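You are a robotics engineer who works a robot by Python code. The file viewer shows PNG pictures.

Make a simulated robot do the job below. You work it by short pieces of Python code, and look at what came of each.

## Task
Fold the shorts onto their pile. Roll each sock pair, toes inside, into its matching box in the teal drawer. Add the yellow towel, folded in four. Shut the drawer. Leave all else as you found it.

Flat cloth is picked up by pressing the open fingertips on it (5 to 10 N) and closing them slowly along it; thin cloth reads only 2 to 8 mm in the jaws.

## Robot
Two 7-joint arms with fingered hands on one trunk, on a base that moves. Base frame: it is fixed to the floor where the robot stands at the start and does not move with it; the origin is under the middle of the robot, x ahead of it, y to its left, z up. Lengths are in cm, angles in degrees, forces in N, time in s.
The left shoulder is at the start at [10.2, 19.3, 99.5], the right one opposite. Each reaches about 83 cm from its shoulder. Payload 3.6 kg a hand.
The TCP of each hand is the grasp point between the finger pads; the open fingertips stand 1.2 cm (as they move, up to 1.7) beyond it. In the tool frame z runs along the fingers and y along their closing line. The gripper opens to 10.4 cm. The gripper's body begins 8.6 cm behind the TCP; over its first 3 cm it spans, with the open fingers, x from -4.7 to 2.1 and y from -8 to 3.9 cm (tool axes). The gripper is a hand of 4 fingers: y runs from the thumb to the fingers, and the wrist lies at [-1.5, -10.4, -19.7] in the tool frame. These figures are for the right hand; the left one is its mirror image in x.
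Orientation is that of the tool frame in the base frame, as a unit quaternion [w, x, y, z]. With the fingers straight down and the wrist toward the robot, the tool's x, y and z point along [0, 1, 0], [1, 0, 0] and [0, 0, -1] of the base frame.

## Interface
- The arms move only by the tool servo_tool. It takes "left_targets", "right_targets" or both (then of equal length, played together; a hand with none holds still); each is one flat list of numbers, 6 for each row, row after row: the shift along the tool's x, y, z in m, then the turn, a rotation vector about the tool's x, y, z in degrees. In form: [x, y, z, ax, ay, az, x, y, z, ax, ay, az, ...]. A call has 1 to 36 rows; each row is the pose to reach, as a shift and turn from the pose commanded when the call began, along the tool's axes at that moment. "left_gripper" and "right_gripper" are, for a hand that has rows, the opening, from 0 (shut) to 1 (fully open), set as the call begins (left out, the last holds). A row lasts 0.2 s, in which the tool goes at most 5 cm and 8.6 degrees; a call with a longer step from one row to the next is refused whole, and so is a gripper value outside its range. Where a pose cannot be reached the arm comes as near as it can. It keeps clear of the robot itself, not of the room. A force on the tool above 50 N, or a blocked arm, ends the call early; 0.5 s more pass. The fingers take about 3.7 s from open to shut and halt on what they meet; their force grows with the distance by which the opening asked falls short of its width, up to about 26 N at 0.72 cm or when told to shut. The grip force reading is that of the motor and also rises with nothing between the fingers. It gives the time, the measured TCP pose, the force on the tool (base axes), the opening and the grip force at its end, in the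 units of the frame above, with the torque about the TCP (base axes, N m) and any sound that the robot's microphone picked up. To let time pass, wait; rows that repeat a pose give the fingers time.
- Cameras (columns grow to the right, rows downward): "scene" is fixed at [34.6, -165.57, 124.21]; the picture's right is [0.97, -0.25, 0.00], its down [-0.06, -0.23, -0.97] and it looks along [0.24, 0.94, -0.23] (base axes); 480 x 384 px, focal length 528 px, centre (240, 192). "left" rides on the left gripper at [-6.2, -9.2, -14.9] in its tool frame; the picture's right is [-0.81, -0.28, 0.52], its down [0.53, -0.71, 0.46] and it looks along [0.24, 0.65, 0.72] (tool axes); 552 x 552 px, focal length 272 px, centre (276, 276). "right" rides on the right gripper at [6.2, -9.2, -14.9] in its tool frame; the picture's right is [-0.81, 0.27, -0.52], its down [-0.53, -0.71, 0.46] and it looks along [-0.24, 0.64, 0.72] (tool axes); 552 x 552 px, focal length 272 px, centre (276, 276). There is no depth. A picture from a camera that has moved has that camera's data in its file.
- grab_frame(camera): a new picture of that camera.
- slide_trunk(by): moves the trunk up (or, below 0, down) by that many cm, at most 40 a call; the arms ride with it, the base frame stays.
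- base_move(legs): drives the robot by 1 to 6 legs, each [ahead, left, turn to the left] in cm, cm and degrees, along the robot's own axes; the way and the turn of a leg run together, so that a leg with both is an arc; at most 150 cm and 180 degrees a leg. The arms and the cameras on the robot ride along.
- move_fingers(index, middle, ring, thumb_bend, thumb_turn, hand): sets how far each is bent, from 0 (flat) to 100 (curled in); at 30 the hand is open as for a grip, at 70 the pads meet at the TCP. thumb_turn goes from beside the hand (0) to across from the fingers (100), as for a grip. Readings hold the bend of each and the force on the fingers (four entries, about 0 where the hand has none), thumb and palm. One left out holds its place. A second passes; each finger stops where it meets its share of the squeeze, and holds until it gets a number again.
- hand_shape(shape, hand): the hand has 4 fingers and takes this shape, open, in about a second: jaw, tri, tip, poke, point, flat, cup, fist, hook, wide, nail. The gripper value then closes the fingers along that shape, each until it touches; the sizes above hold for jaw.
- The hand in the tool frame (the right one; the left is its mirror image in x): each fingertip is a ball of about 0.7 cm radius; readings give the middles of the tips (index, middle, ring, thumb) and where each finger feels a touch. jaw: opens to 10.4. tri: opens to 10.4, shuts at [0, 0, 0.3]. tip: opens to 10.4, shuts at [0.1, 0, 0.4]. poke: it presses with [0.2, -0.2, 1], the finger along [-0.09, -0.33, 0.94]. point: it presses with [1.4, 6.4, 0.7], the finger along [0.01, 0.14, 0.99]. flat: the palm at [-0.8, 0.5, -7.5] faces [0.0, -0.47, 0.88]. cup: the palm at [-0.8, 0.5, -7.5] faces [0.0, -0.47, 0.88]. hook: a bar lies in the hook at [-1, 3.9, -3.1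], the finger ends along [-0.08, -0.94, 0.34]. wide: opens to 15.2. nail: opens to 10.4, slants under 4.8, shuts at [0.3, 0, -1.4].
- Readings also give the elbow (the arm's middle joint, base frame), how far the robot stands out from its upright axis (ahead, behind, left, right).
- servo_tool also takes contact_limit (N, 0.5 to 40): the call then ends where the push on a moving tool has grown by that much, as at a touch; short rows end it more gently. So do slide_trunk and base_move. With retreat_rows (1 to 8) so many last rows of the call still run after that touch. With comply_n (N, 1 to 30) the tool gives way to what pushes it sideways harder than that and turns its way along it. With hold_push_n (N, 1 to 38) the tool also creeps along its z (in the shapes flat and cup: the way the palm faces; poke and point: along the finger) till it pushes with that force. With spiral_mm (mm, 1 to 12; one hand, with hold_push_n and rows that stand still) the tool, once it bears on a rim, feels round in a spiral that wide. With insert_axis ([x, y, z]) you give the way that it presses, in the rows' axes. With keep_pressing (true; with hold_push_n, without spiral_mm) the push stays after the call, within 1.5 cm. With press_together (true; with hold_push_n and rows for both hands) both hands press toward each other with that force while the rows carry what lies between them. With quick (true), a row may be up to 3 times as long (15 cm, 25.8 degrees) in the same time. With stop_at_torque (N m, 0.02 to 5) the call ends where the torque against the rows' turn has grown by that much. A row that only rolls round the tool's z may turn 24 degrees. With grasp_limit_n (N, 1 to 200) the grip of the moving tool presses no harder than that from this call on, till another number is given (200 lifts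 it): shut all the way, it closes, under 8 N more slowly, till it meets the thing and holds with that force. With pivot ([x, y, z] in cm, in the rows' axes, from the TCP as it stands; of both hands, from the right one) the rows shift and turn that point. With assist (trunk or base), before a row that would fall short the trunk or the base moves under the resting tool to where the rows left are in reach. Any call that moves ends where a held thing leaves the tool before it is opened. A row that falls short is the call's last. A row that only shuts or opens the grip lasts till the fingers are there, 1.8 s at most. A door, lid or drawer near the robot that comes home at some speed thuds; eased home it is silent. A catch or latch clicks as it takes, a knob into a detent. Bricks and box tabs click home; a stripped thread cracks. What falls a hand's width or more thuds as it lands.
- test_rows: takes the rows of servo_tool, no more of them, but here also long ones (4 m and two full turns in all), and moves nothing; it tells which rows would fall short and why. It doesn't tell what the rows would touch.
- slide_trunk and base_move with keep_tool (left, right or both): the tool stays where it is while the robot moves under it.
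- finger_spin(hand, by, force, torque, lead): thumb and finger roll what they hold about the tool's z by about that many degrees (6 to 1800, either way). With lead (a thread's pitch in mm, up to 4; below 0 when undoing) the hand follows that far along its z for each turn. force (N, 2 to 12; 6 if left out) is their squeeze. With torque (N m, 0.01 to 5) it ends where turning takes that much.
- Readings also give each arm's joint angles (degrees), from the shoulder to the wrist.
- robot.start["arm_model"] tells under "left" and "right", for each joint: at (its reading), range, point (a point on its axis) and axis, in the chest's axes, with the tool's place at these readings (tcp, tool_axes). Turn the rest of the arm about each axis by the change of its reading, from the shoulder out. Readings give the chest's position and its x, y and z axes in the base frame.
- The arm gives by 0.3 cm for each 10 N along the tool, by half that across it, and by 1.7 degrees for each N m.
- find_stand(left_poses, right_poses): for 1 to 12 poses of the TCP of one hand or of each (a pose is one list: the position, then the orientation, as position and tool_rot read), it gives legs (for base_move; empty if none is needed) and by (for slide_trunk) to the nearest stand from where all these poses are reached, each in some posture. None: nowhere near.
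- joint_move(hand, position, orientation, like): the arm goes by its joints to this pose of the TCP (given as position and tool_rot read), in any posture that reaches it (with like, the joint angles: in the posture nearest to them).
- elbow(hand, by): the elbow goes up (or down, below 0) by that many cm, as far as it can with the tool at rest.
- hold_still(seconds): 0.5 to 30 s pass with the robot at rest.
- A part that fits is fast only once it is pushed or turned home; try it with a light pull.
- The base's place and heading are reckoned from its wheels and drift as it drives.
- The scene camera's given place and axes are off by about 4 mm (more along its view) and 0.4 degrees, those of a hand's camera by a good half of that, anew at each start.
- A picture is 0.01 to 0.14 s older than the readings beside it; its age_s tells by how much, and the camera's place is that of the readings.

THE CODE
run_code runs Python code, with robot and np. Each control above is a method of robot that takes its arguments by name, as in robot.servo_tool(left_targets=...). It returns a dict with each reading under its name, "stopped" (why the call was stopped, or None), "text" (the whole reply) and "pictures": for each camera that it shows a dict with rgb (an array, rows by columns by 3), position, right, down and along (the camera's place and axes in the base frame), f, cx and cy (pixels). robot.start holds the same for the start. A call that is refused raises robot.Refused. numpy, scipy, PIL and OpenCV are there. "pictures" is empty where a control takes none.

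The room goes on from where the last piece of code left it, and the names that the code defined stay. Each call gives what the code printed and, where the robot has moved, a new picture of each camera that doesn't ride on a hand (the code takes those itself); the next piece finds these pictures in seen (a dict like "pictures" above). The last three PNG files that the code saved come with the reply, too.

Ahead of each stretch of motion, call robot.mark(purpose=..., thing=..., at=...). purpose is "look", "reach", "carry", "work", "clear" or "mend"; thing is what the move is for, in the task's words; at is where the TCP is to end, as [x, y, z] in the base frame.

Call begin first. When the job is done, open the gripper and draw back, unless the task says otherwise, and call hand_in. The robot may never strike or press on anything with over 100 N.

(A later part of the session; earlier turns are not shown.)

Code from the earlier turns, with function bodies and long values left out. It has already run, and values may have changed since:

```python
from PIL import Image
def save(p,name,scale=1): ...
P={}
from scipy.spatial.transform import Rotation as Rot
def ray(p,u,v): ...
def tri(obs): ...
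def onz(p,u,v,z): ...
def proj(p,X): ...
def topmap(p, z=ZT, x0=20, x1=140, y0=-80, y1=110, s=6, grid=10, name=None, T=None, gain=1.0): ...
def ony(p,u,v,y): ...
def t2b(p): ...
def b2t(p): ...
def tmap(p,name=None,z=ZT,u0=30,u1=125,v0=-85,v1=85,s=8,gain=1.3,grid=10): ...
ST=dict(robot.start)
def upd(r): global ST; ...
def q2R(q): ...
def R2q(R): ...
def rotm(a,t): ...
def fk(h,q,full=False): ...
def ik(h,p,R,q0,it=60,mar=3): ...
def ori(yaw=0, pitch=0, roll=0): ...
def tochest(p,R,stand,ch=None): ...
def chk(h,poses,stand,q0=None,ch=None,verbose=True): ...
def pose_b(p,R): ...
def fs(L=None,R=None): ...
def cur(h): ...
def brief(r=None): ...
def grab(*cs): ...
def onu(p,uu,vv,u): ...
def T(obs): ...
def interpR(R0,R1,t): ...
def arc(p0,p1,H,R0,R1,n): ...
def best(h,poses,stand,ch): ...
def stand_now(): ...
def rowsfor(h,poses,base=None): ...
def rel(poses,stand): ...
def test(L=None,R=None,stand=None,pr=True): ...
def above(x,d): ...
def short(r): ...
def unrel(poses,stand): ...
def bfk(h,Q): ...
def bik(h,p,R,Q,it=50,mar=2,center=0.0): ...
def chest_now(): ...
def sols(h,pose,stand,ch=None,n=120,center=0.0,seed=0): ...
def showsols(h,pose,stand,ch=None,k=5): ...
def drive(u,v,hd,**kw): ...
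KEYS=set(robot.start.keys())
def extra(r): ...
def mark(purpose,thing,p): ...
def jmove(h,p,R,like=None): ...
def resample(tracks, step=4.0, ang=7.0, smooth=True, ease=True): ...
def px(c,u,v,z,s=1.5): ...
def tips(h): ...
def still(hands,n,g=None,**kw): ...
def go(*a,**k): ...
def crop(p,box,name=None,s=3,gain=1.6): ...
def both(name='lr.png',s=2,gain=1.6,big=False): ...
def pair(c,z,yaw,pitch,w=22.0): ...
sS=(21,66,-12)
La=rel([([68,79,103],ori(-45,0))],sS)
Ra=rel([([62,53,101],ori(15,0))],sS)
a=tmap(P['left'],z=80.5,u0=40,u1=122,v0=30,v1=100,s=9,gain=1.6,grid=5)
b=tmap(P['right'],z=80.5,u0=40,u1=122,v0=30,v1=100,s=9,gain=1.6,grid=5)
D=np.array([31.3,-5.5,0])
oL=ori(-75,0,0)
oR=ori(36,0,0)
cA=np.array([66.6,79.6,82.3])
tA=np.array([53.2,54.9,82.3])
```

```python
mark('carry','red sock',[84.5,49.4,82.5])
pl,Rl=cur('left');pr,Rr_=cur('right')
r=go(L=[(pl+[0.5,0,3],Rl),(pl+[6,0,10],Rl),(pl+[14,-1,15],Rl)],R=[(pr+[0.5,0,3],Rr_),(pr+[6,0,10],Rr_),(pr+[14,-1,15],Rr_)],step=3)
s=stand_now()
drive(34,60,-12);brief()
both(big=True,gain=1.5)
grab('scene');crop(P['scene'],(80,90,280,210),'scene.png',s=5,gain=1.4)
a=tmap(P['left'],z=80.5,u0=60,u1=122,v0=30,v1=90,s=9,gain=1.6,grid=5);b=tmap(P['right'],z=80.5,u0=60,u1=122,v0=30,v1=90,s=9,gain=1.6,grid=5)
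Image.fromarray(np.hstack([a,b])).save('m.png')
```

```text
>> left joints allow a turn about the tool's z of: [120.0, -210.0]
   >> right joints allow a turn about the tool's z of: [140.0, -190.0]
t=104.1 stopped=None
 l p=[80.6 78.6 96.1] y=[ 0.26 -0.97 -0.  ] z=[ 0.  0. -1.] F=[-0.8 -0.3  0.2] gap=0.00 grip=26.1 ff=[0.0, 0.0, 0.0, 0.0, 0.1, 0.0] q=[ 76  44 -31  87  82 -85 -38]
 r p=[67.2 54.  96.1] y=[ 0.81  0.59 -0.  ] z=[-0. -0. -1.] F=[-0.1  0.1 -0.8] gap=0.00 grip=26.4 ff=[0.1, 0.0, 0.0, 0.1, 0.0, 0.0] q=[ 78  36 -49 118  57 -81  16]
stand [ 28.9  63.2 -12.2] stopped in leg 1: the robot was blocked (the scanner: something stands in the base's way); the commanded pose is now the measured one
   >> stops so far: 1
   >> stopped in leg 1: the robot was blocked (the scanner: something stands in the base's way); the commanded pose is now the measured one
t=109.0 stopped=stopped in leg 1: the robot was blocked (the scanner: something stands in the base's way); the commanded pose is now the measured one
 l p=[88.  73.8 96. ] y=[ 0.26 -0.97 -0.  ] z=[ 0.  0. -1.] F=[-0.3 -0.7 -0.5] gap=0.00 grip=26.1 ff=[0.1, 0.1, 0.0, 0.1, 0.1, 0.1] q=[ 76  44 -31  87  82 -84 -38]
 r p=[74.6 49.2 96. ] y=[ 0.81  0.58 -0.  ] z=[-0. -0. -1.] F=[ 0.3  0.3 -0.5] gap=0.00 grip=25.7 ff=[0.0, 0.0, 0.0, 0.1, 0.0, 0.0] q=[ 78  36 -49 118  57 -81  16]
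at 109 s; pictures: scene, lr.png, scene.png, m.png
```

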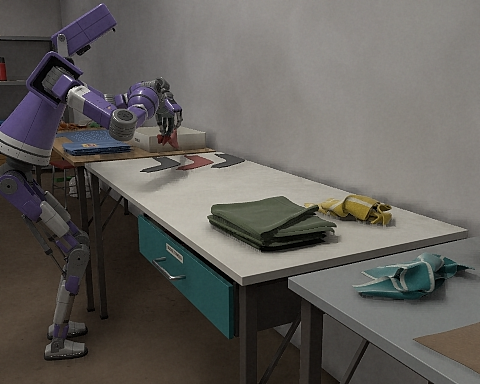

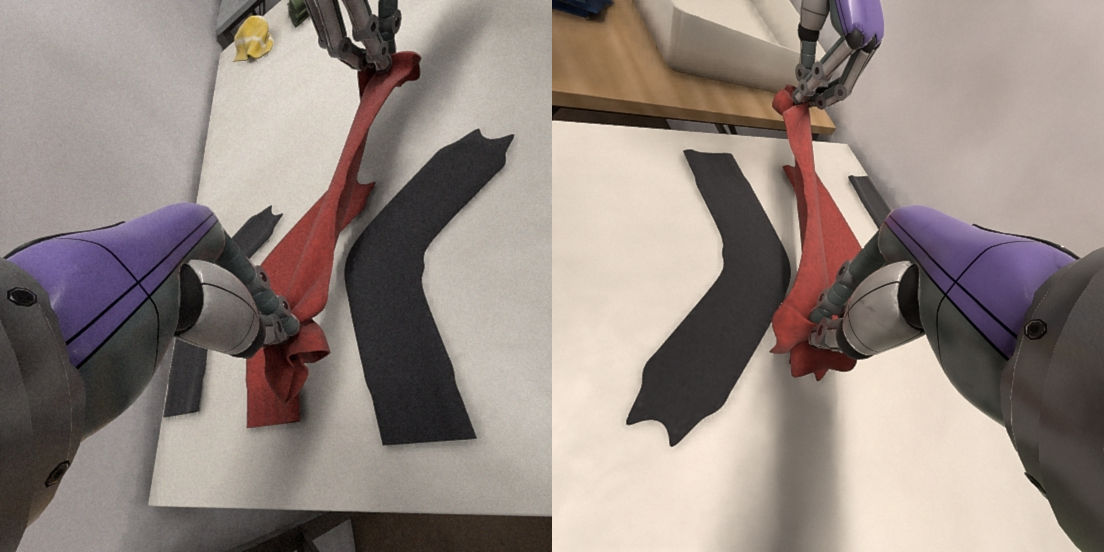

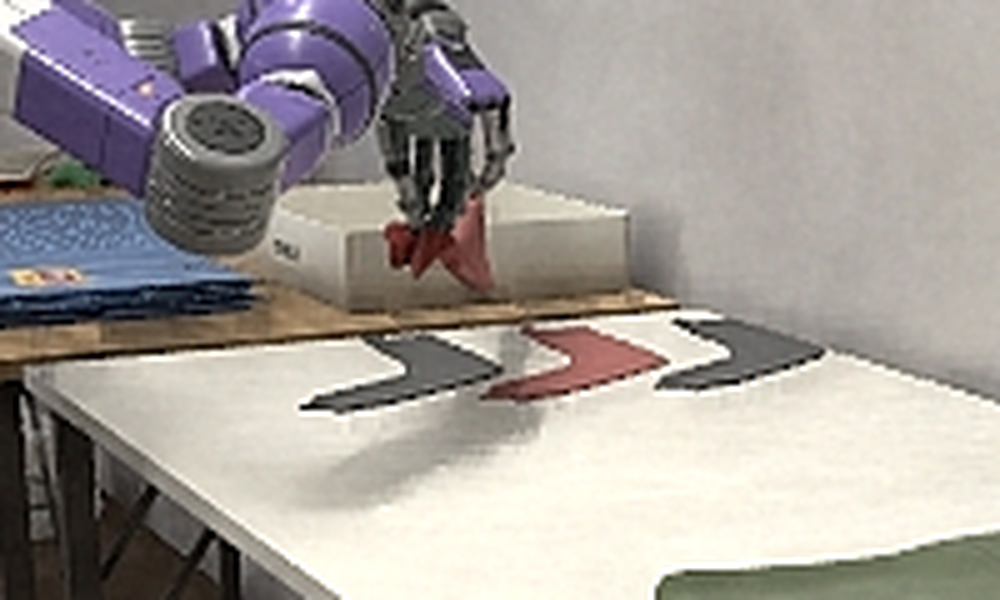

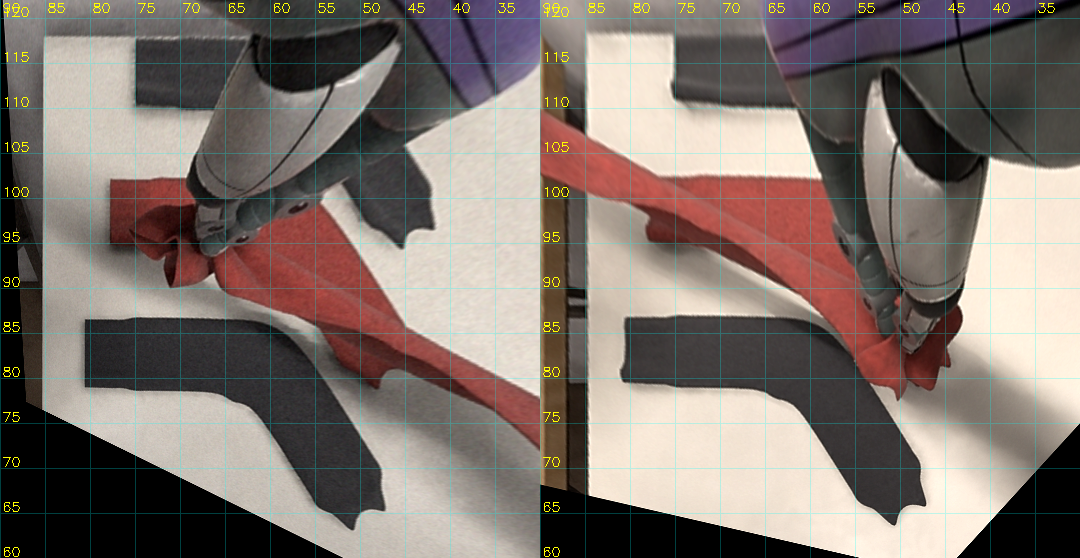

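```python
cB=np.array([98.0,72.6,82.2]);tB=np.array([85.9,50.4,82.2]);n=np.array([.88,-.48,0])
Ls=[(cB+6.5*n+[0,0,11],ori(-72,8,30)),(cB+6.5*n+[0,0,6.5],ori(-72,8,30)),(cB+3*n+[0,0,4],ori(-75,5,22))]
Rs=[(tB+6.5*n+[0,0,11],ori(36,10,-8)),(tB+6.5*n+[0,0,6.5],ori(36,10,-8)),(tB+3*n+[0,0,4],ori(36,5,-4))]
r=go(L=Ls,R=Rs,step=3)
both(big=True,gain=1.5)
a=tmap(P['left'],z=80.8,u0=70,u1=122,v0=35,v1=85,s=11,gain=1.6,grid=5);b=tmap(P['right'],z=80.8,u0=70,u1=122,v0=35,v1=85,s=11,gain=1.6,grid=5)
Image.fromarray(np.hstack([a,b])).save('m.png')
```

```text
>> left joints allow a turn about the tool's z of: [30.0, -180.0]
   >> right joints allow a turn about the tool's z of: [140.0, -60.0]
   >> stops so far: 1
t=111.3 stopped=None
 l p=[100.6  71.2  86.2] y=[ 0.22 -0.97  0.08] z=[ 0.38  0.01 -0.92] F=[-0.4 -0.4 -0.2] gap=0.00 grip=25.8 ff=[0.0, 0.0, 0.1, 0.1, 0.0, 0.0] q=[ 75  30 -33  60  70 -58 -69]
 r p=[88.5 49.  86.2] y=[0.8  0.59 0.09] z=[ 0.12 -0.   -0.99] F=[-0.4  0.2 -0.2] gap=0.00 grip=25.9 ff=[0.1, 0.0, 0.0, 0.0, 0.0, 0.0] q=[ 77  21 -52  81  51 -58  -7]
at 111 s; pictures: scene, lr.png, m.png
```

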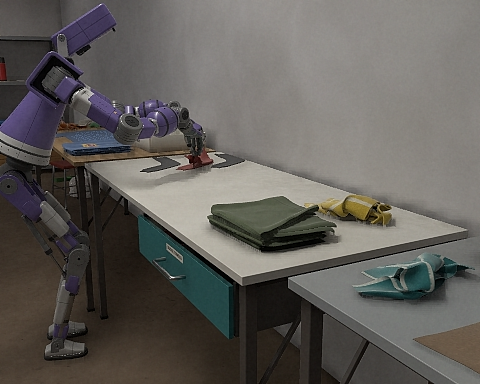

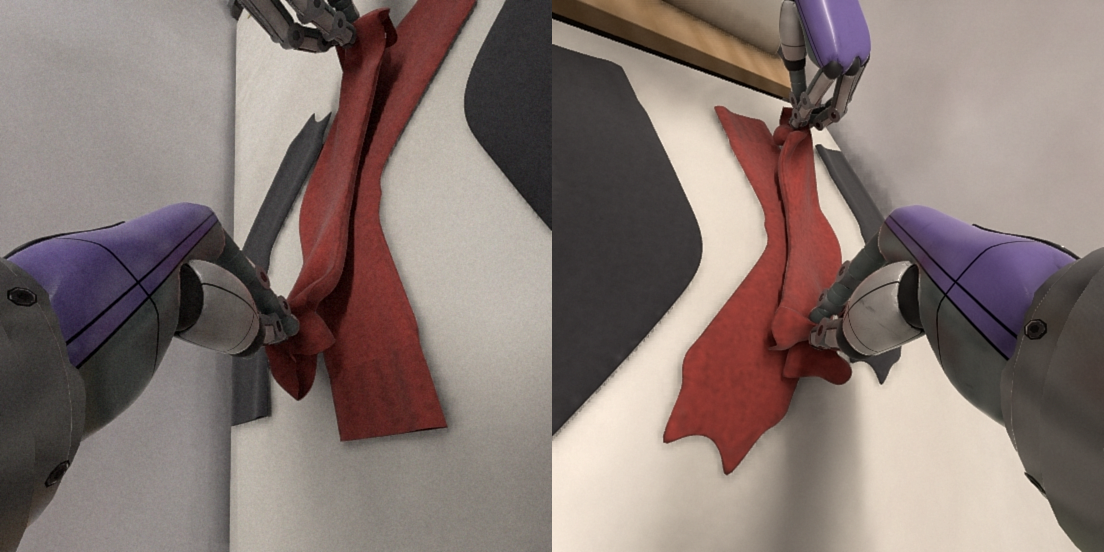

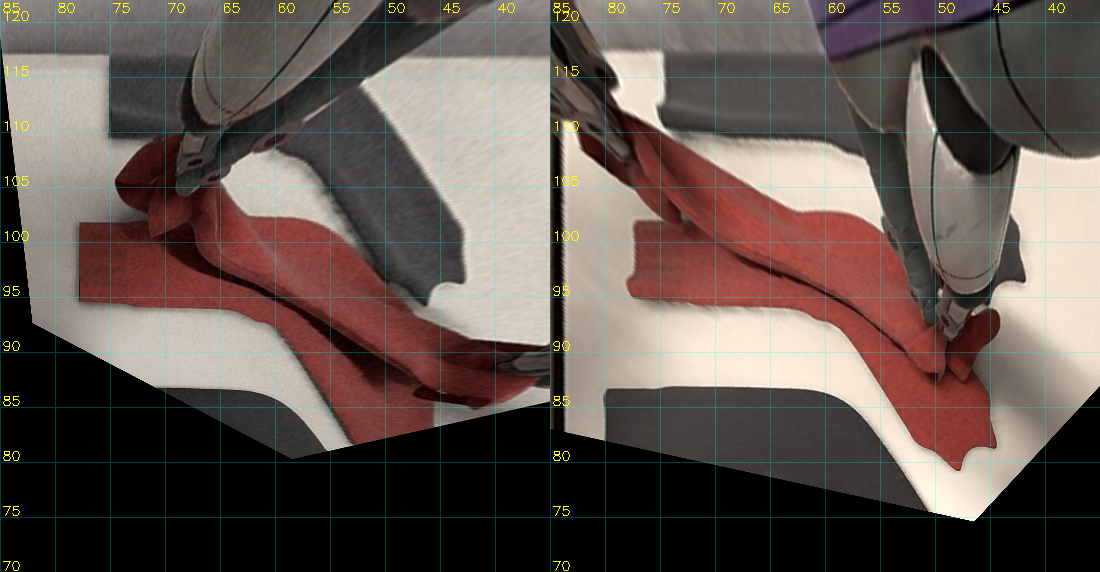

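```python
Ls=[(cB+0.3*n+[0,0,2],ori(-76,3,16)),(cB-0.8*n+[0,0.4,0.2],ori(-76,0,12))]
Rs=[(tB+0.3*n+[0,0,2],ori(36,3,0)),(tB-0.8*n+[-.3,-.2,0.2],ori(36,0,0))]
r=go(L=Ls,R=Rs,step=1.5,show=False)
mark('clear','red sock',tB+[0,0,10])
pl,Rl=cur('left');pr,Rr_=cur('right')
r=go(L=[(pl+[0,0.3,0.4],Rl)],R=[(pr+[-.2,-.2,0.4],Rr_)],gl=.3,gr=.3,step=.1,show=False)
r=go(L=[(pl+[0,0.5,4],Rl),(pl+[0,0,12],ori(-60,0,15))],R=[(pr+[-.3,-.3,4],Rr_),(pr+[3,-2,12],Rr_)],step=3)
both(big=True,gain=1.5)
a=tmap(P['left'],z=80.8,u0=70,u1=122,v0=35,v1=85,s=11,gain=1.6,grid=5);b=tmap(P['right'],z=80.8,u0=70,u1=122,v0=35,v1=85,s=11,gain=1.6,grid=5)
Image.fromarray(np.hstack([a,b])).save('m.png')
```

```text
>> left joints allow a turn about the tool's z of: [20.0, -170.0]
   >> right joints allow a turn about the tool's z of: [140.0, -60.0]
   >> stops so far: 1
   >> left joints allow a turn about the tool's z of: [30.0, -170.0]
   >> right joints allow a turn about the tool's z of: [140.0, -70.0]
   >> stops so far: 1
   >> left joints allow a turn about the tool's z of: [60.0, -170.0]
   >> right joints allow a turn about the tool's z of: [140.0, -60.0]
   >> stops so far: 1
t=117.3 stopped=None
 l p=[97.2 73.3 94.4] y=[ 0.5  -0.86 -0.  ] z=[ 0.22  0.13 -0.97] F=[-0.2 -0.4 -0.3] gap=3.27 grip=0.1 ff=[0.0, 0.1, 0.0, 0.0, 0.0, 0.1] q=[ 79  38 -35  80  60 -71 -32]
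 r p=[87.8 48.6 94.5] y=[ 0.81  0.59 -0.01] z=[-0.01 -0.   -1.  ] F=[-0.1  0.2 -0.8] gap=3.15 grip=0.1 ff=[0.0, 0.0, 0.0, 0.0, 0.0, 0.0] q=[ 87  21 -50  81  59 -74  -4]
at 117 s; pictures: scene, lr.png, m.png
```

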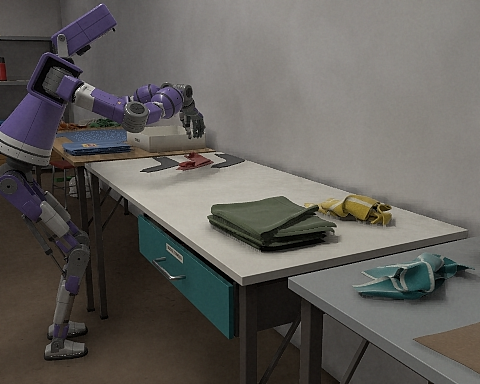

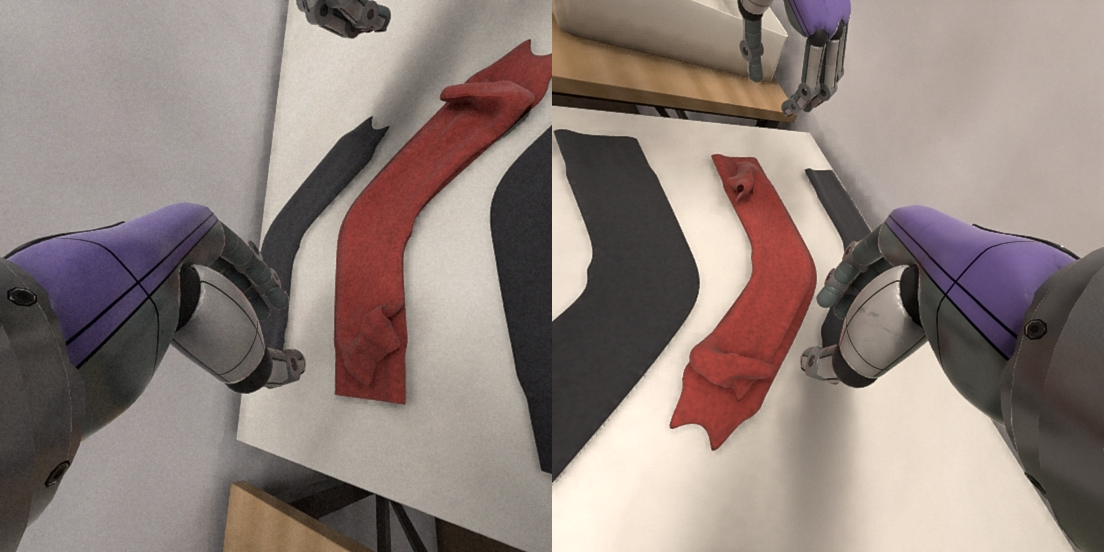

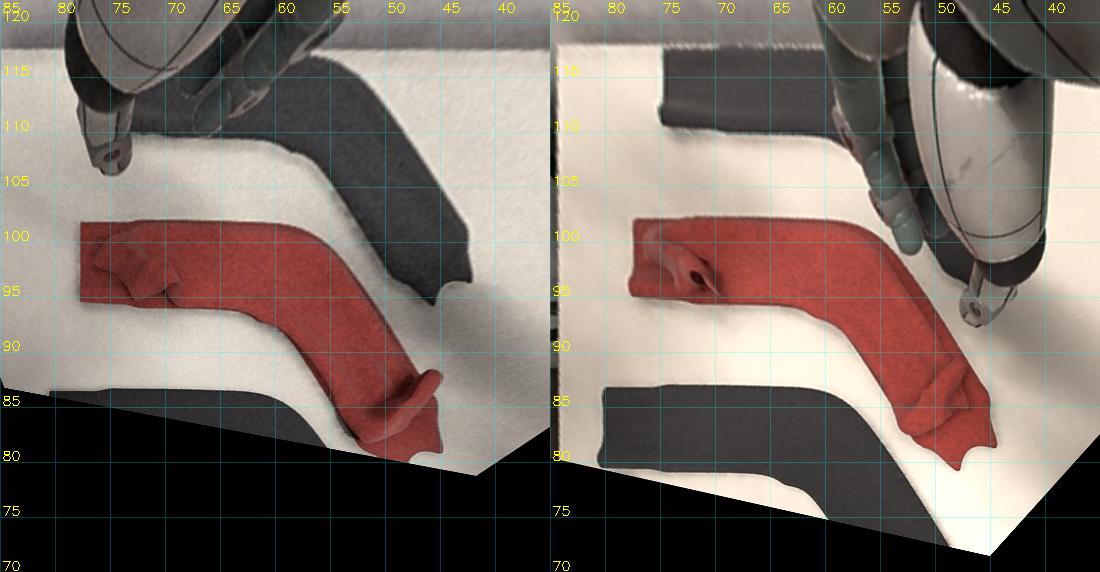

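```python
def zoom(c,X,r=45,s=6,gain=1.8,gam=1.0):
    p=P[c] if isinstance(c,str) else c
    uv,_=proj(p,t2b(X));u,v=int(uv[0]),int(uv[1])
    a=np.clip(255*(p['rgb'].astype(float)*gain/255)**gam,0,255).astype(np.uint8)
    return Image.fromarray(a).crop((u-r,v-r,u+r,v+r)).resize((2*r*s,2*r*s),Image.BICUBIC)
def sheet(ims,name='z.png',cols=None):
    cols=cols or len(ims);w=max(i.width for i in ims);h=max(i.height for i in ims)
    im=Image.new('RGB',(w*cols,h*int(np.ceil(len(ims)/cols))))
    for k,i in enumerate(ims): im.paste(i,((k%cols)*w,(k//cols)*h))
    im.save(name)
grab('scene')
sheet([zoom('left',[98,73,81],60,4,2.4),zoom('right',[98,73,81],30,8,2),zoom('left',[85,49,81],60,4,2.4),zoom('right',[85,49,81],60,4,2),zoom('scene',[92,55,81],30,8,1.7)],cols=3)
```

```text
at 117 s; pictures: z.png
```

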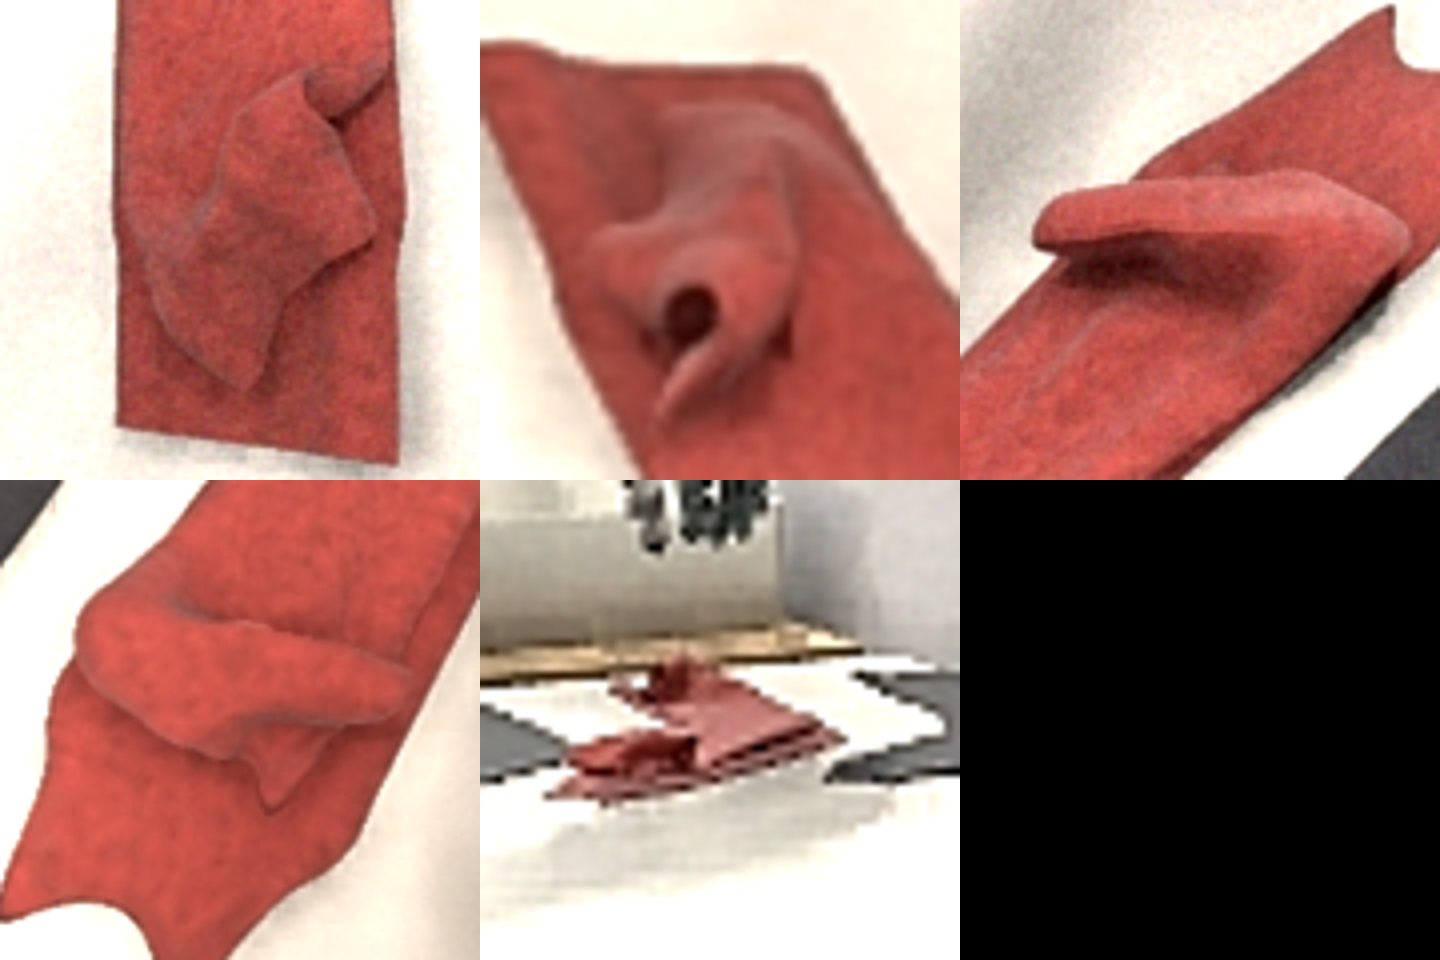

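```python
s=stand_now();print(s)
def onv(p,uu,vv,v):
    o,d=ray(p,uu,vv);o=b2t(o);d=b2t(d);return (o+d*(v-o[1])/d[1]).round(1)
crop(P['scene'],(0,100,160,384),'scene.png',s=4,gain=1.5)
for nm,pp in dict(rim=(51,163),hip=(36,182),thigh=(62,215),knee=(88,250)).items(): print(nm,[onv(P['scene'],*pp,v) for v in (50,60,70)])
sG=(38,54,-15)
oL=ori(-65,0,18);oR=ori(34,0,0)
print(short(test([([113,72,90],oL),([113,72,81],oL)],[([98.5,46.8,90],oR),([98.5,46.8,81],oR)],sG,pr=False)))
oL=ori(-65,0,10)
print(short(test([([113,72,90],oL),([113,72,81],oL)],[([98.5,46.8,90],oR),([98.5,46.8,81],oR)],sG,pr=False)))
```

```text
(np.float64(28.933046416058502), np.float64(63.19526267914554), np.float64(-12.200000000000001))
rim [array([25.9, 50. , 86.4]), array([27.3, 60. , 84.7]), array([28.7, 70. , 83. ])]
hip [array([19.6, 50. , 79.3]), array([20.8, 60. , 77.2]), array([21.9, 70. , 75.2])]
thigh [array([28.5, 50. , 64.5]), array([30. , 60. , 61.7]), array([31.5, 70. , 59. ])]
knee [array([37.9, 50. , 47.7]), array([39.9, 60. , 44.2]), array([41.8, 70. , 40.7])]
every row is in reach
left hand would fall short: row 2 (row 2: the arm is stretched; short by 3.0 cm and 0.0 degrees; the last pose is in reach with the trunk moved by -5.0 cm; with assist the robot looks for a place from which the rows are in reach)
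at 117 s; pictures: scene, scene.png
```

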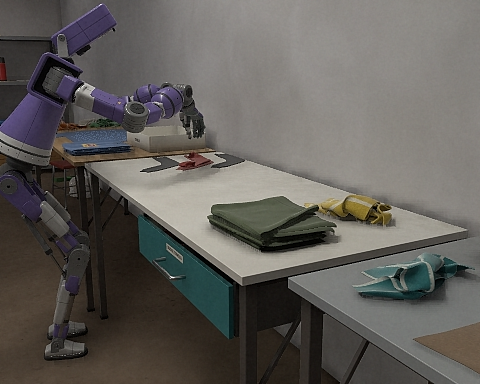

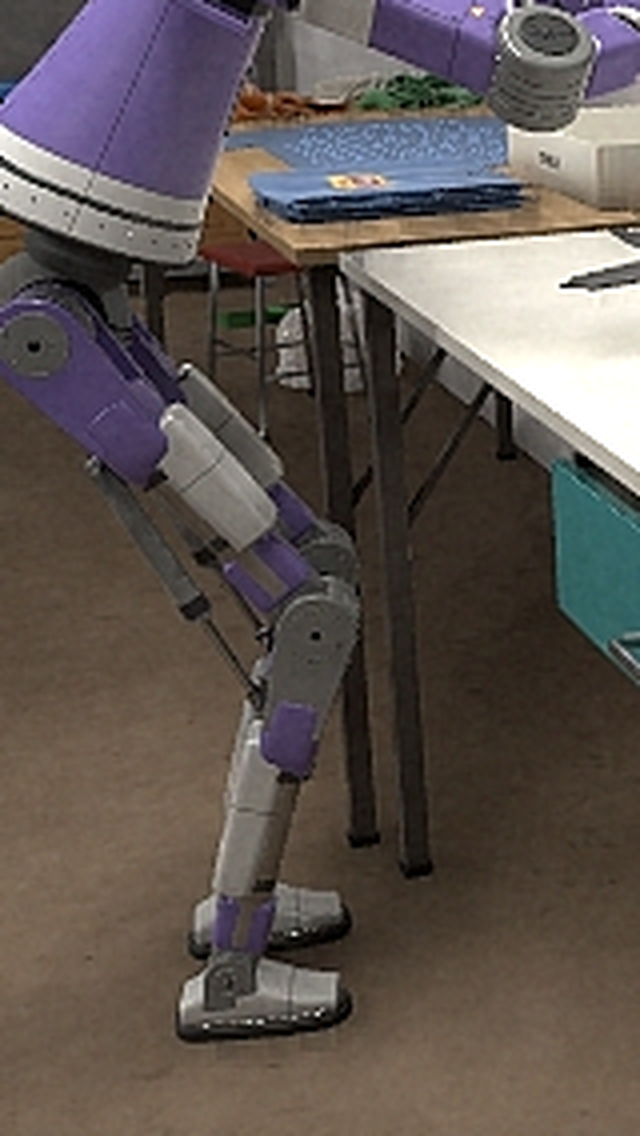

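```python
def extra(r):
    for l in r['text'].split('\n'):
        k=l.split(':')[0]
        if k not in KEYS and 'joints allow' not in k and k!='stops so far': print('   >>',l)
def legs_to(*stands):
    s=stand_now();out=[]
    for (u,v,hd) in stands:
        Rz=Rot.from_euler('z',s[2],degrees=True).as_matrix()[:2,:2]
        dl=Rz.T@np.array([u-s[0],v-s[1]]);a=np.radians(hd-s[2])
        if abs(a)>1e-3:
            M=np.array([[np.sin(a),-(1-np.cos(a))],[1-np.cos(a),np.sin(a)]])/a;dl=np.linalg.solve(M,dl)
        out.append([float(dl[0]),float(dl[1]),float(hd-s[2])]);s=(u,v,hd)
    return out
def drive2(*stands,**kw):
    r=upd(robot.base_move(legs=legs_to(*stands),**kw));print('stand',np.round(stand_now(),1),r['stopped']);extra(r);return r
mark('reach','grey sock',[113,73,82])
r=drive2((29,55,-13),(38,53,-13))
oL=ori(-68,0,20);oR=ori(34,0,0)
if not r['stopped']:
    r=go(L=[([112,72,88],oL)],R=[([98.5,46.5,88],oR)],gl=.2,gr=.2)
both(big=True,gain=1.9)
def maps(z=80.6,u0=70,u1=122,v0=35,v1=85,s=11,gain=1.6,name='m.png'):
    a=tmap(P['left'],z=z,u0=u0,u1=u1,v0=v0,v1=v1,s=s,gain=gain,grid=5);b=tmap(P['right'],z=z,u0=u0,u1=u1,v0=v0,v1=v1,s=s,gain=gain,grid=5)
    Image.fromarray(np.hstack([a,b])).save(name)
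maps(gain=1.9)
```

```text
stand [ 38.2  53.2 -13.1] None
t=120.7 stopped=None
 l p=[111.7  72.   88.2] y=[ 0.37 -0.93  0.01] z=[ 0.32  0.13 -0.94] F=[-0.4 -0.5 -0.4] gap=1.98 grip=0.0 ff=[0.1, 0.1, 0.0, 0.0, 0.1, 0.0] q=[ 78  39 -31  56  72 -62 -68]
 r p=[98.2 46.6 88.2] y=[0.83 0.56 0.  ] z=[ 0.  0. -1.] F=[-0.3 -0.2 -0.6] gap=2.01 grip=0.0 ff=[0.0, 0.1, 0.1, 0.0, 0.0, 0.1] q=[ 83   9 -56  73  48 -66   2]
at 121 s; pictures: scene, lr.png, m.png
```

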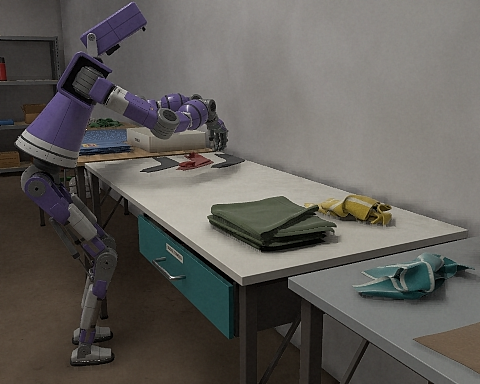

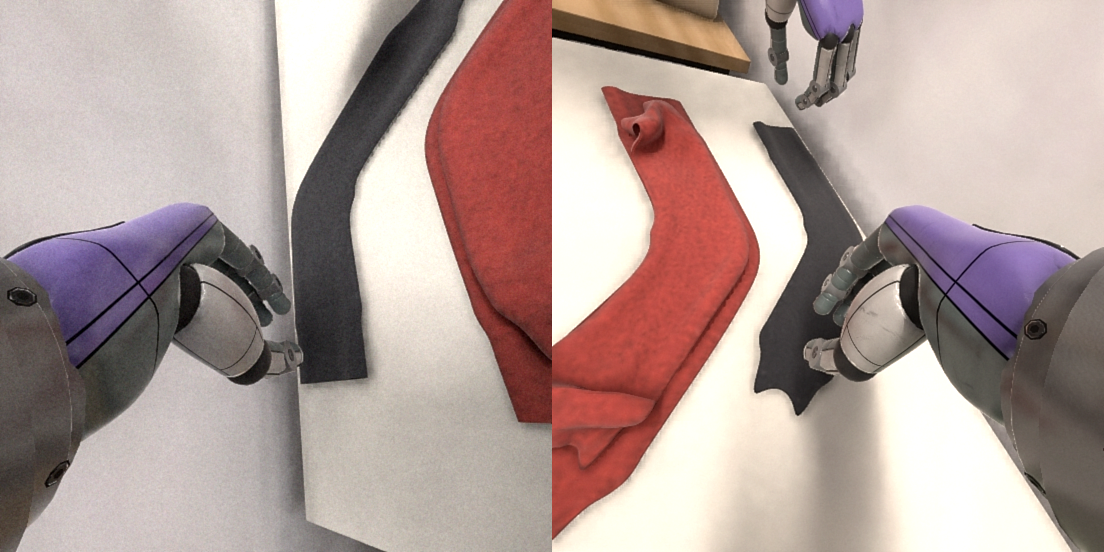

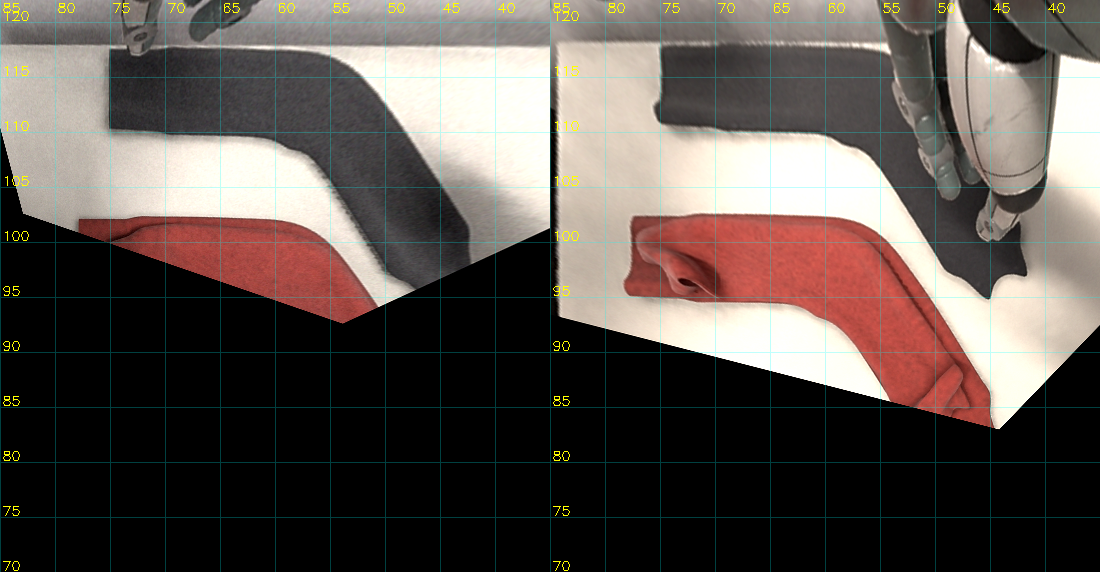

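```python
oL=ori(-76,3,21);oR=ori(34,0,0)
cG=np.array([112.9,72.7,82.3]);tG=np.array([98.6,45.7,82.3])
print(short(test([(cG+[.5,0,-1.4],oL)],[(tG+[0,0,-1.4],oR)],pr=False)))
r=go(L=[(cG,oL)],R=[(tG,oR)],step=2,show=False)
r=still(['left','right'],7,hold_push_n=4.5);brief();print(tips('left'),tips('right'))
mark('work','grey sock',tG)
r=still(['left','right'],6,g=0,hold_push_n=4.5,grasp_limit_n=8);brief();print(tips('left'),tips('right'))
both(gain=2.5)
```

```text
left hand would fall short: row 1 (row 1: the arm is stretched; short by 0.8 cm and 1.0 degrees; the last pose is in reach with the trunk moved by -15.0 cm; with assist the robot looks for a place from which the rows are in reach)
   >> left_mean force: [-0.16, -0.19, -0.29]
   >> left hand out of reach, approached as far as the arm can: row 4 (row 4: the arm is stretched; short by 0.0 cm and 0.0 degrees)
   >> right_mean force: [-0.11, 0.13, -0.32]
t=123.4 stopped=None
 l p=[113.   72.7  81.8] y=[ 0.23 -0.97  0.05] z=[ 0.36  0.04 -0.93] F=[ 0.1 -0.4 -0.3] gap=2.01 grip=0.0 ff=[0.0, 0.0, 0.0, 0.0, 0.0, 0.0] q=[  90   27  -27   13   81  -61 -109]
 r p=[98.6 45.6 81.5] y=[0.83 0.56 0.  ] z=[-0.  0. -1.] F=[-0.3  0.2 -0.4] gap=2.05 grip=0.0 ff=[0.0, 0.1, 0.1, 0.0, 0.0, 0.0] q=[ 78   8 -57  65  47 -57  -3]
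[[113.   70.8  81.3]
 [114.6  71.2  81.9]
 [115.9  71.6  82.8]
 [112.7  74.5  81.4]] [[ 99.7  47.1  81. ]
 [100.6  45.6  81. ]
 [101.6  44.4  81.5]
 [ 97.1  44.7  81.2]]
   >> left_mean force: [0.12, -0.44, -0.24]
   >> left hand out of reach, approached as far as the arm can: row 2 (row 2: the arm is stretched; short by 0.0 cm and 0.0 degrees)
   >> right_mean force: [-0.87, -0.44, 4.83]
t=128.8 stopped=None
 l p=[112.9  72.6  81.6] y=[ 0.23 -0.97  0.05] z=[ 0.36  0.04 -0.93] F=[-0.  -0.5 -0.2] gap=0.00 grip=8.1 ff=[0.0, 0.0, 0.1, 0.1, 0.1, 0.1] q=[  90   26  -26   12   81  -61 -109]
 r p=[98.7 45.7 81.3] y=[0.83 0.56 0.  ] z=[ 0.  0. -1.] F=[-1.  -0.3  4.8] gap=0.00 grip=8.1 ff=[0.0, 0.0, 0.0, 0.0, 0.0, 0.0] q=[ 78   8 -57  65  47 -57  -3]
[[112.7  72.2  81. ]
 [114.2  72.9  81.6]
 [115.4  73.4  82.5]
 [113.   73.   81.2]] [[ 98.4  46.4  80.9]
 [ 99.3  44.8  80.9]
 [100.2  43.5  81.3]
 [ 98.4  45.4  81. ]]
at 129 s; pictures: scene, lr.png
```

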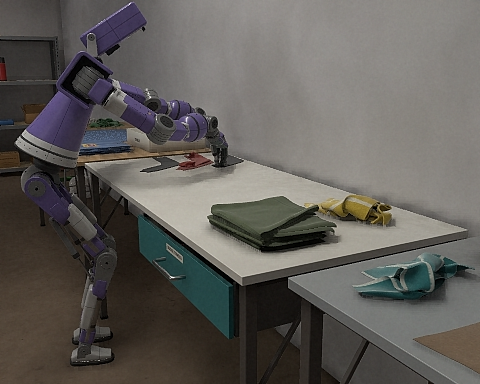

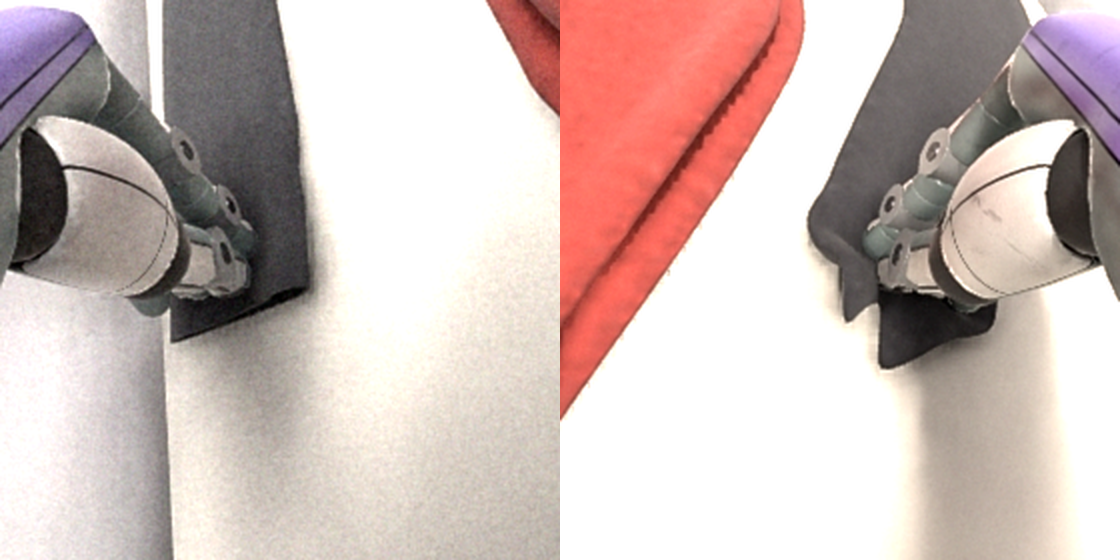

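```python
mark('mend','grey sock',[112.6,72.7,81.4])
oL=ori(-72,4,30)
print(short(test([([113,72.7,80.9],oL)],None,pr=False)))
r=go(L=[([112.5,72.7,82.8],ori(-74,4,26)),([112.3,72.6,82.0],oL)],gl=.2,step=.5,ang=3,show=False)
r=still(['left'],9,hold_push_n=4.5);brief();print(tips('left'))
if b2t(ST['left_force'])[2]>2:
    r=still(['left'],6,g=0,hold_push_n=4.5);brief();print(tips('left'))
both(gain=2.5)
```

```text
every row is in reach
   >> left_mean force: [-0.47, -0.37, 1.54]
   >> right_mean force: [-0.51, -0.21, 4.49]
t=132.8 stopped=None
 l p=[113.   72.7  81.3] y=[ 0.27 -0.96  0.06] z=[ 0.5   0.08 -0.86] F=[-0.5  0.   2.8] gap=2.17 grip=0.1 ff=[0.1, 0.1, 0.0, 0.1, 0.0, 0.0] q=[ 71  34 -23  46  77 -51 -94]
 r p=[98.7 45.7 81.3] y=[0.83 0.56 0.  ] z=[ 0.  0. -1.] F=[-0.4 -0.1  4.5] gap=0.00 grip=8.6 ff=[0.0, 0.0, 0.0, 0.0, 0.0, 0.0] q=[ 78   8 -57  65  47 -57  -3]
[[113.1  70.9  80.9]
 [114.5  71.3  81.6]
 [115.7  71.7  82.8]
 [112.7  74.5  80.9]]
   >> left_mean force: [-0.2, -1.59, 4.72]
   >> right_mean force: [-0.21, 0.06, 4.14]
t=135.6 stopped=None
 l p=[113.   72.6  81.4] y=[ 0.27 -0.96  0.06] z=[ 0.5   0.09 -0.86] F=[ 0.2 -1.7  4.5] gap=0.00 grip=7.5 ff=[0.1, 0.1, 0.0, 0.1, 0.0, 0.0] q=[ 71  34 -23  46  77 -51 -94]
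 r p=[98.7 45.7 81.3] y=[0.83 0.56 0.  ] z=[ 0.  0. -1.] F=[-0.5 -0.1  4.5] gap=0.00 grip=8.1 ff=[0.0, 0.0, 0.0, 0.0, 0.1, 0.0] q=[ 78   8 -57  65  47 -57  -3]
[[112.9  72.   80.6]
 [114.   73.1  81.7]
 [115.3  73.5  82.8]
 [113.   73.4  81. ]]
at 136 s; pictures: scene, lr.png
```

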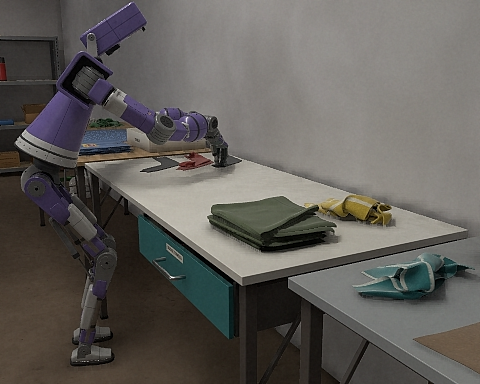

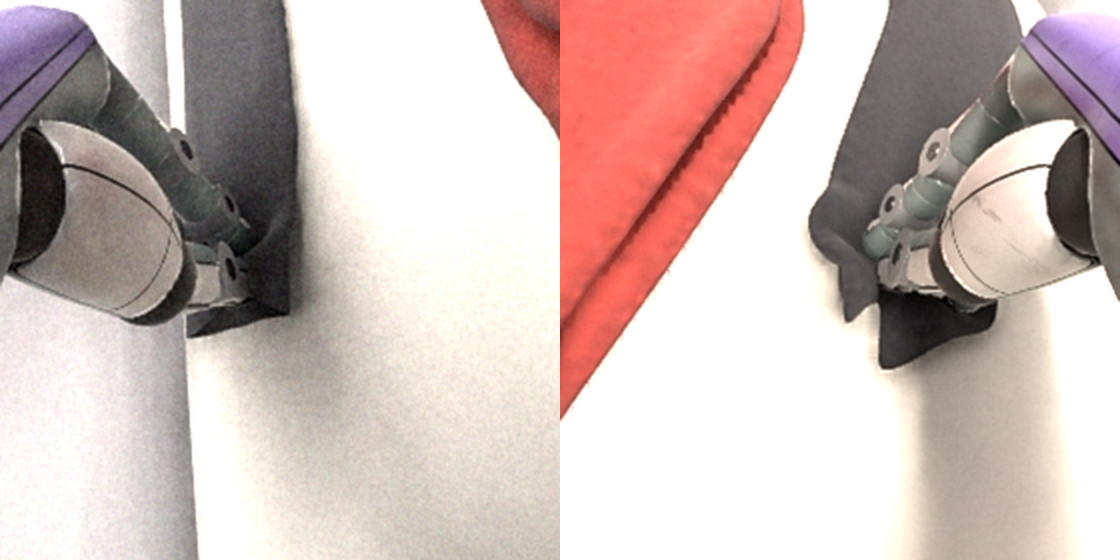

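```python
mark('carry','grey sock',[68.4,51.8,82.4])
pl,Rl=cur('left');pr,Rr_=cur('right')
r=go(L=[(pl+[-0.3,-.3,3],Rl),(pl+[-3,-1,11],ori(-74,2,24)),(pl+[-13,0,15],ori(-76,0,15))],R=[(pr+[0.2,.3,3],Rr_),(pr+[-2.5,0,11],Rr_),(pr+[-12,1,15],Rr_)],step=3)
both(big=True,gain=1.9)
```

```text
t=137.8 stopped=None
 l p=[100.   72.7  96.2] y=[ 0.24 -0.97 -0.01] z=[ 0.25  0.07 -0.97] F=[-0.1 -0.1 -0.5] gap=0.00 grip=8.0 ff=[0.0, 0.0, 0.0, 0.0, 0.0, 0.0] q=[ 66  54 -20  90  80 -78 -54]
 r p=[86.6 46.7 96.1] y=[0.83 0.55 0.  ] z=[ 0.  0. -1.] F=[-0.2  0.  -0.5] gap=0.00 grip=3.0 ff=[0.0, 0.0, 0.0, 0.0, 0.0, 0.0] q=[ 80  20 -53 110  47 -86  22]
at 138 s; pictures: scene, lr.png
```

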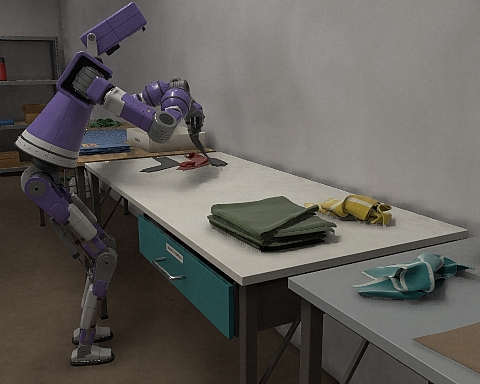

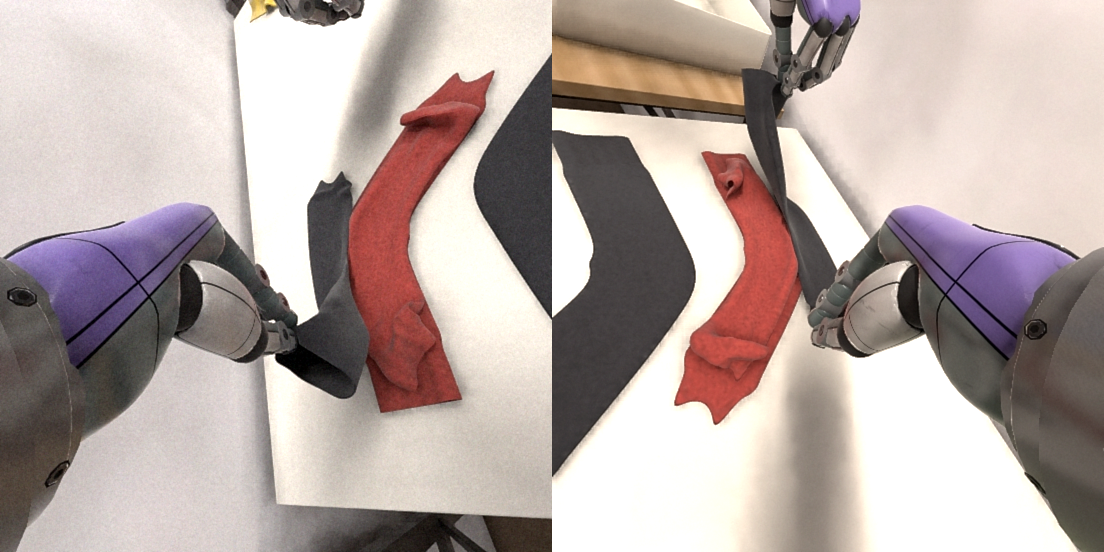

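```python
maps(gain=1.9)
```

```text
at 138 s; pictures: m.png
```

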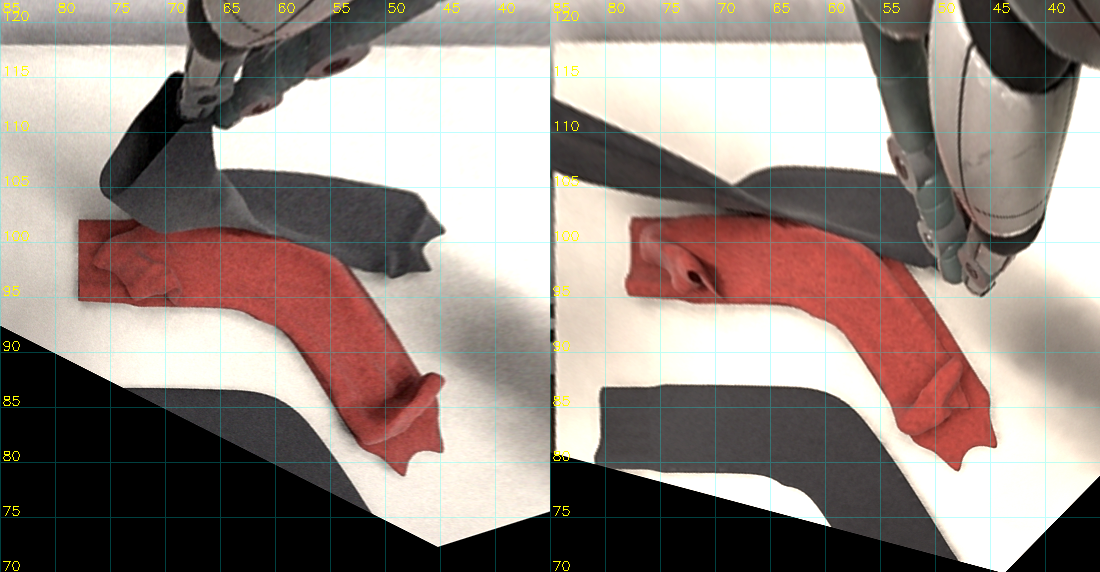

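```python
mark('mend','grey sock',[100.2,49.3,81.4])
for oR in [ori(60,0,0),ori(60,1,-8),ori(60,2,-14),ori(60,3,-20)]:
    t=test(None,[([100.2,49.3,88],oR),([100.4,49.3,80.8],oR)],pr=False);print(short(t))
    if 'every row' in t['text']: break
pl,Rl=cur('left')
r=go(L=[(pl,Rl),(pl,Rl)],R=[([99,49.3,88],oR),([100.0,49.4,82.0],oR)],gl=0,gr=.27,step=3,show=False,grasp_limit_n=16)
r=still(['right'],8,hold_push_n=6);brief();print(tips('right'))
if b2t(ST['right_force'])[2]>3:
    r=still(['right'],6,g=0,hold_push_n=6);brief();print(tips('right'))
both(gain=2.3)
```

```text
every row is in reach
   >> left_mean force: [0.01, -0.13, -0.36]
   >> right_mean force: [-0.61, -0.53, 3.95]
t=142.3 stopped=None
 l p=[100.   72.6  96.2] y=[ 0.24 -0.97 -0.01] z=[ 0.25  0.07 -0.97] F=[ 0.1 -0.2 -0.3] gap=0.00 grip=15.9 ff=[0.1, 0.0, 0.0, 0.0, 0.0, 0.0] q=[ 66  54 -20  90  80 -78 -54]
 r p=[100.   49.5  81.3] y=[0.5  0.87 0.  ] z=[ 0. -0. -1.] F=[-1.1 -0.4  5.5] gap=2.66 grip=0.1 ff=[0.0, 0.0, 0.1, 0.0, 0.0, 0.0] q=[ 88  -4 -60  35  75 -56 -48]
[[100.7  51.5  81. ]
 [102.1  50.7  80.9]
 [103.4  50.1  81.3]
 [ 99.   47.6  81. ]]
   >> left_mean force: [0.05, -0.2, -0.42]
   >> right_mean force: [-0.49, -0.46, 6.34]
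t=145.0 stopped=None
 l p=[100.   72.6  96.2] y=[ 0.24 -0.97 -0.01] z=[ 0.25  0.07 -0.97] F=[-0.  -0.2 -0.4] gap=0.00 grip=16.1 ff=[0.0, 0.0, 0.1, 0.0, 0.0, 0.0] q=[ 66  54 -20  90  80 -78 -54]
 r p=[100.1  49.4  81.4] y=[ 0.5   0.87 -0.  ] z=[ 0. -0. -1.] F=[-0.4 -0.2  4.3] gap=0.00 grip=15.4 ff=[0.0, 0.0, 0.0, 0.0, 0.0, 0.0] q=[ 89  -5 -60  35  75 -57 -48]
[[ 99.8  50.2  80.8]
 [101.3  49.1  80.9]
 [102.5  48.1  81.4]
 [ 99.6  48.7  81. ]]
at 145 s; pictures: scene, lr.png
```

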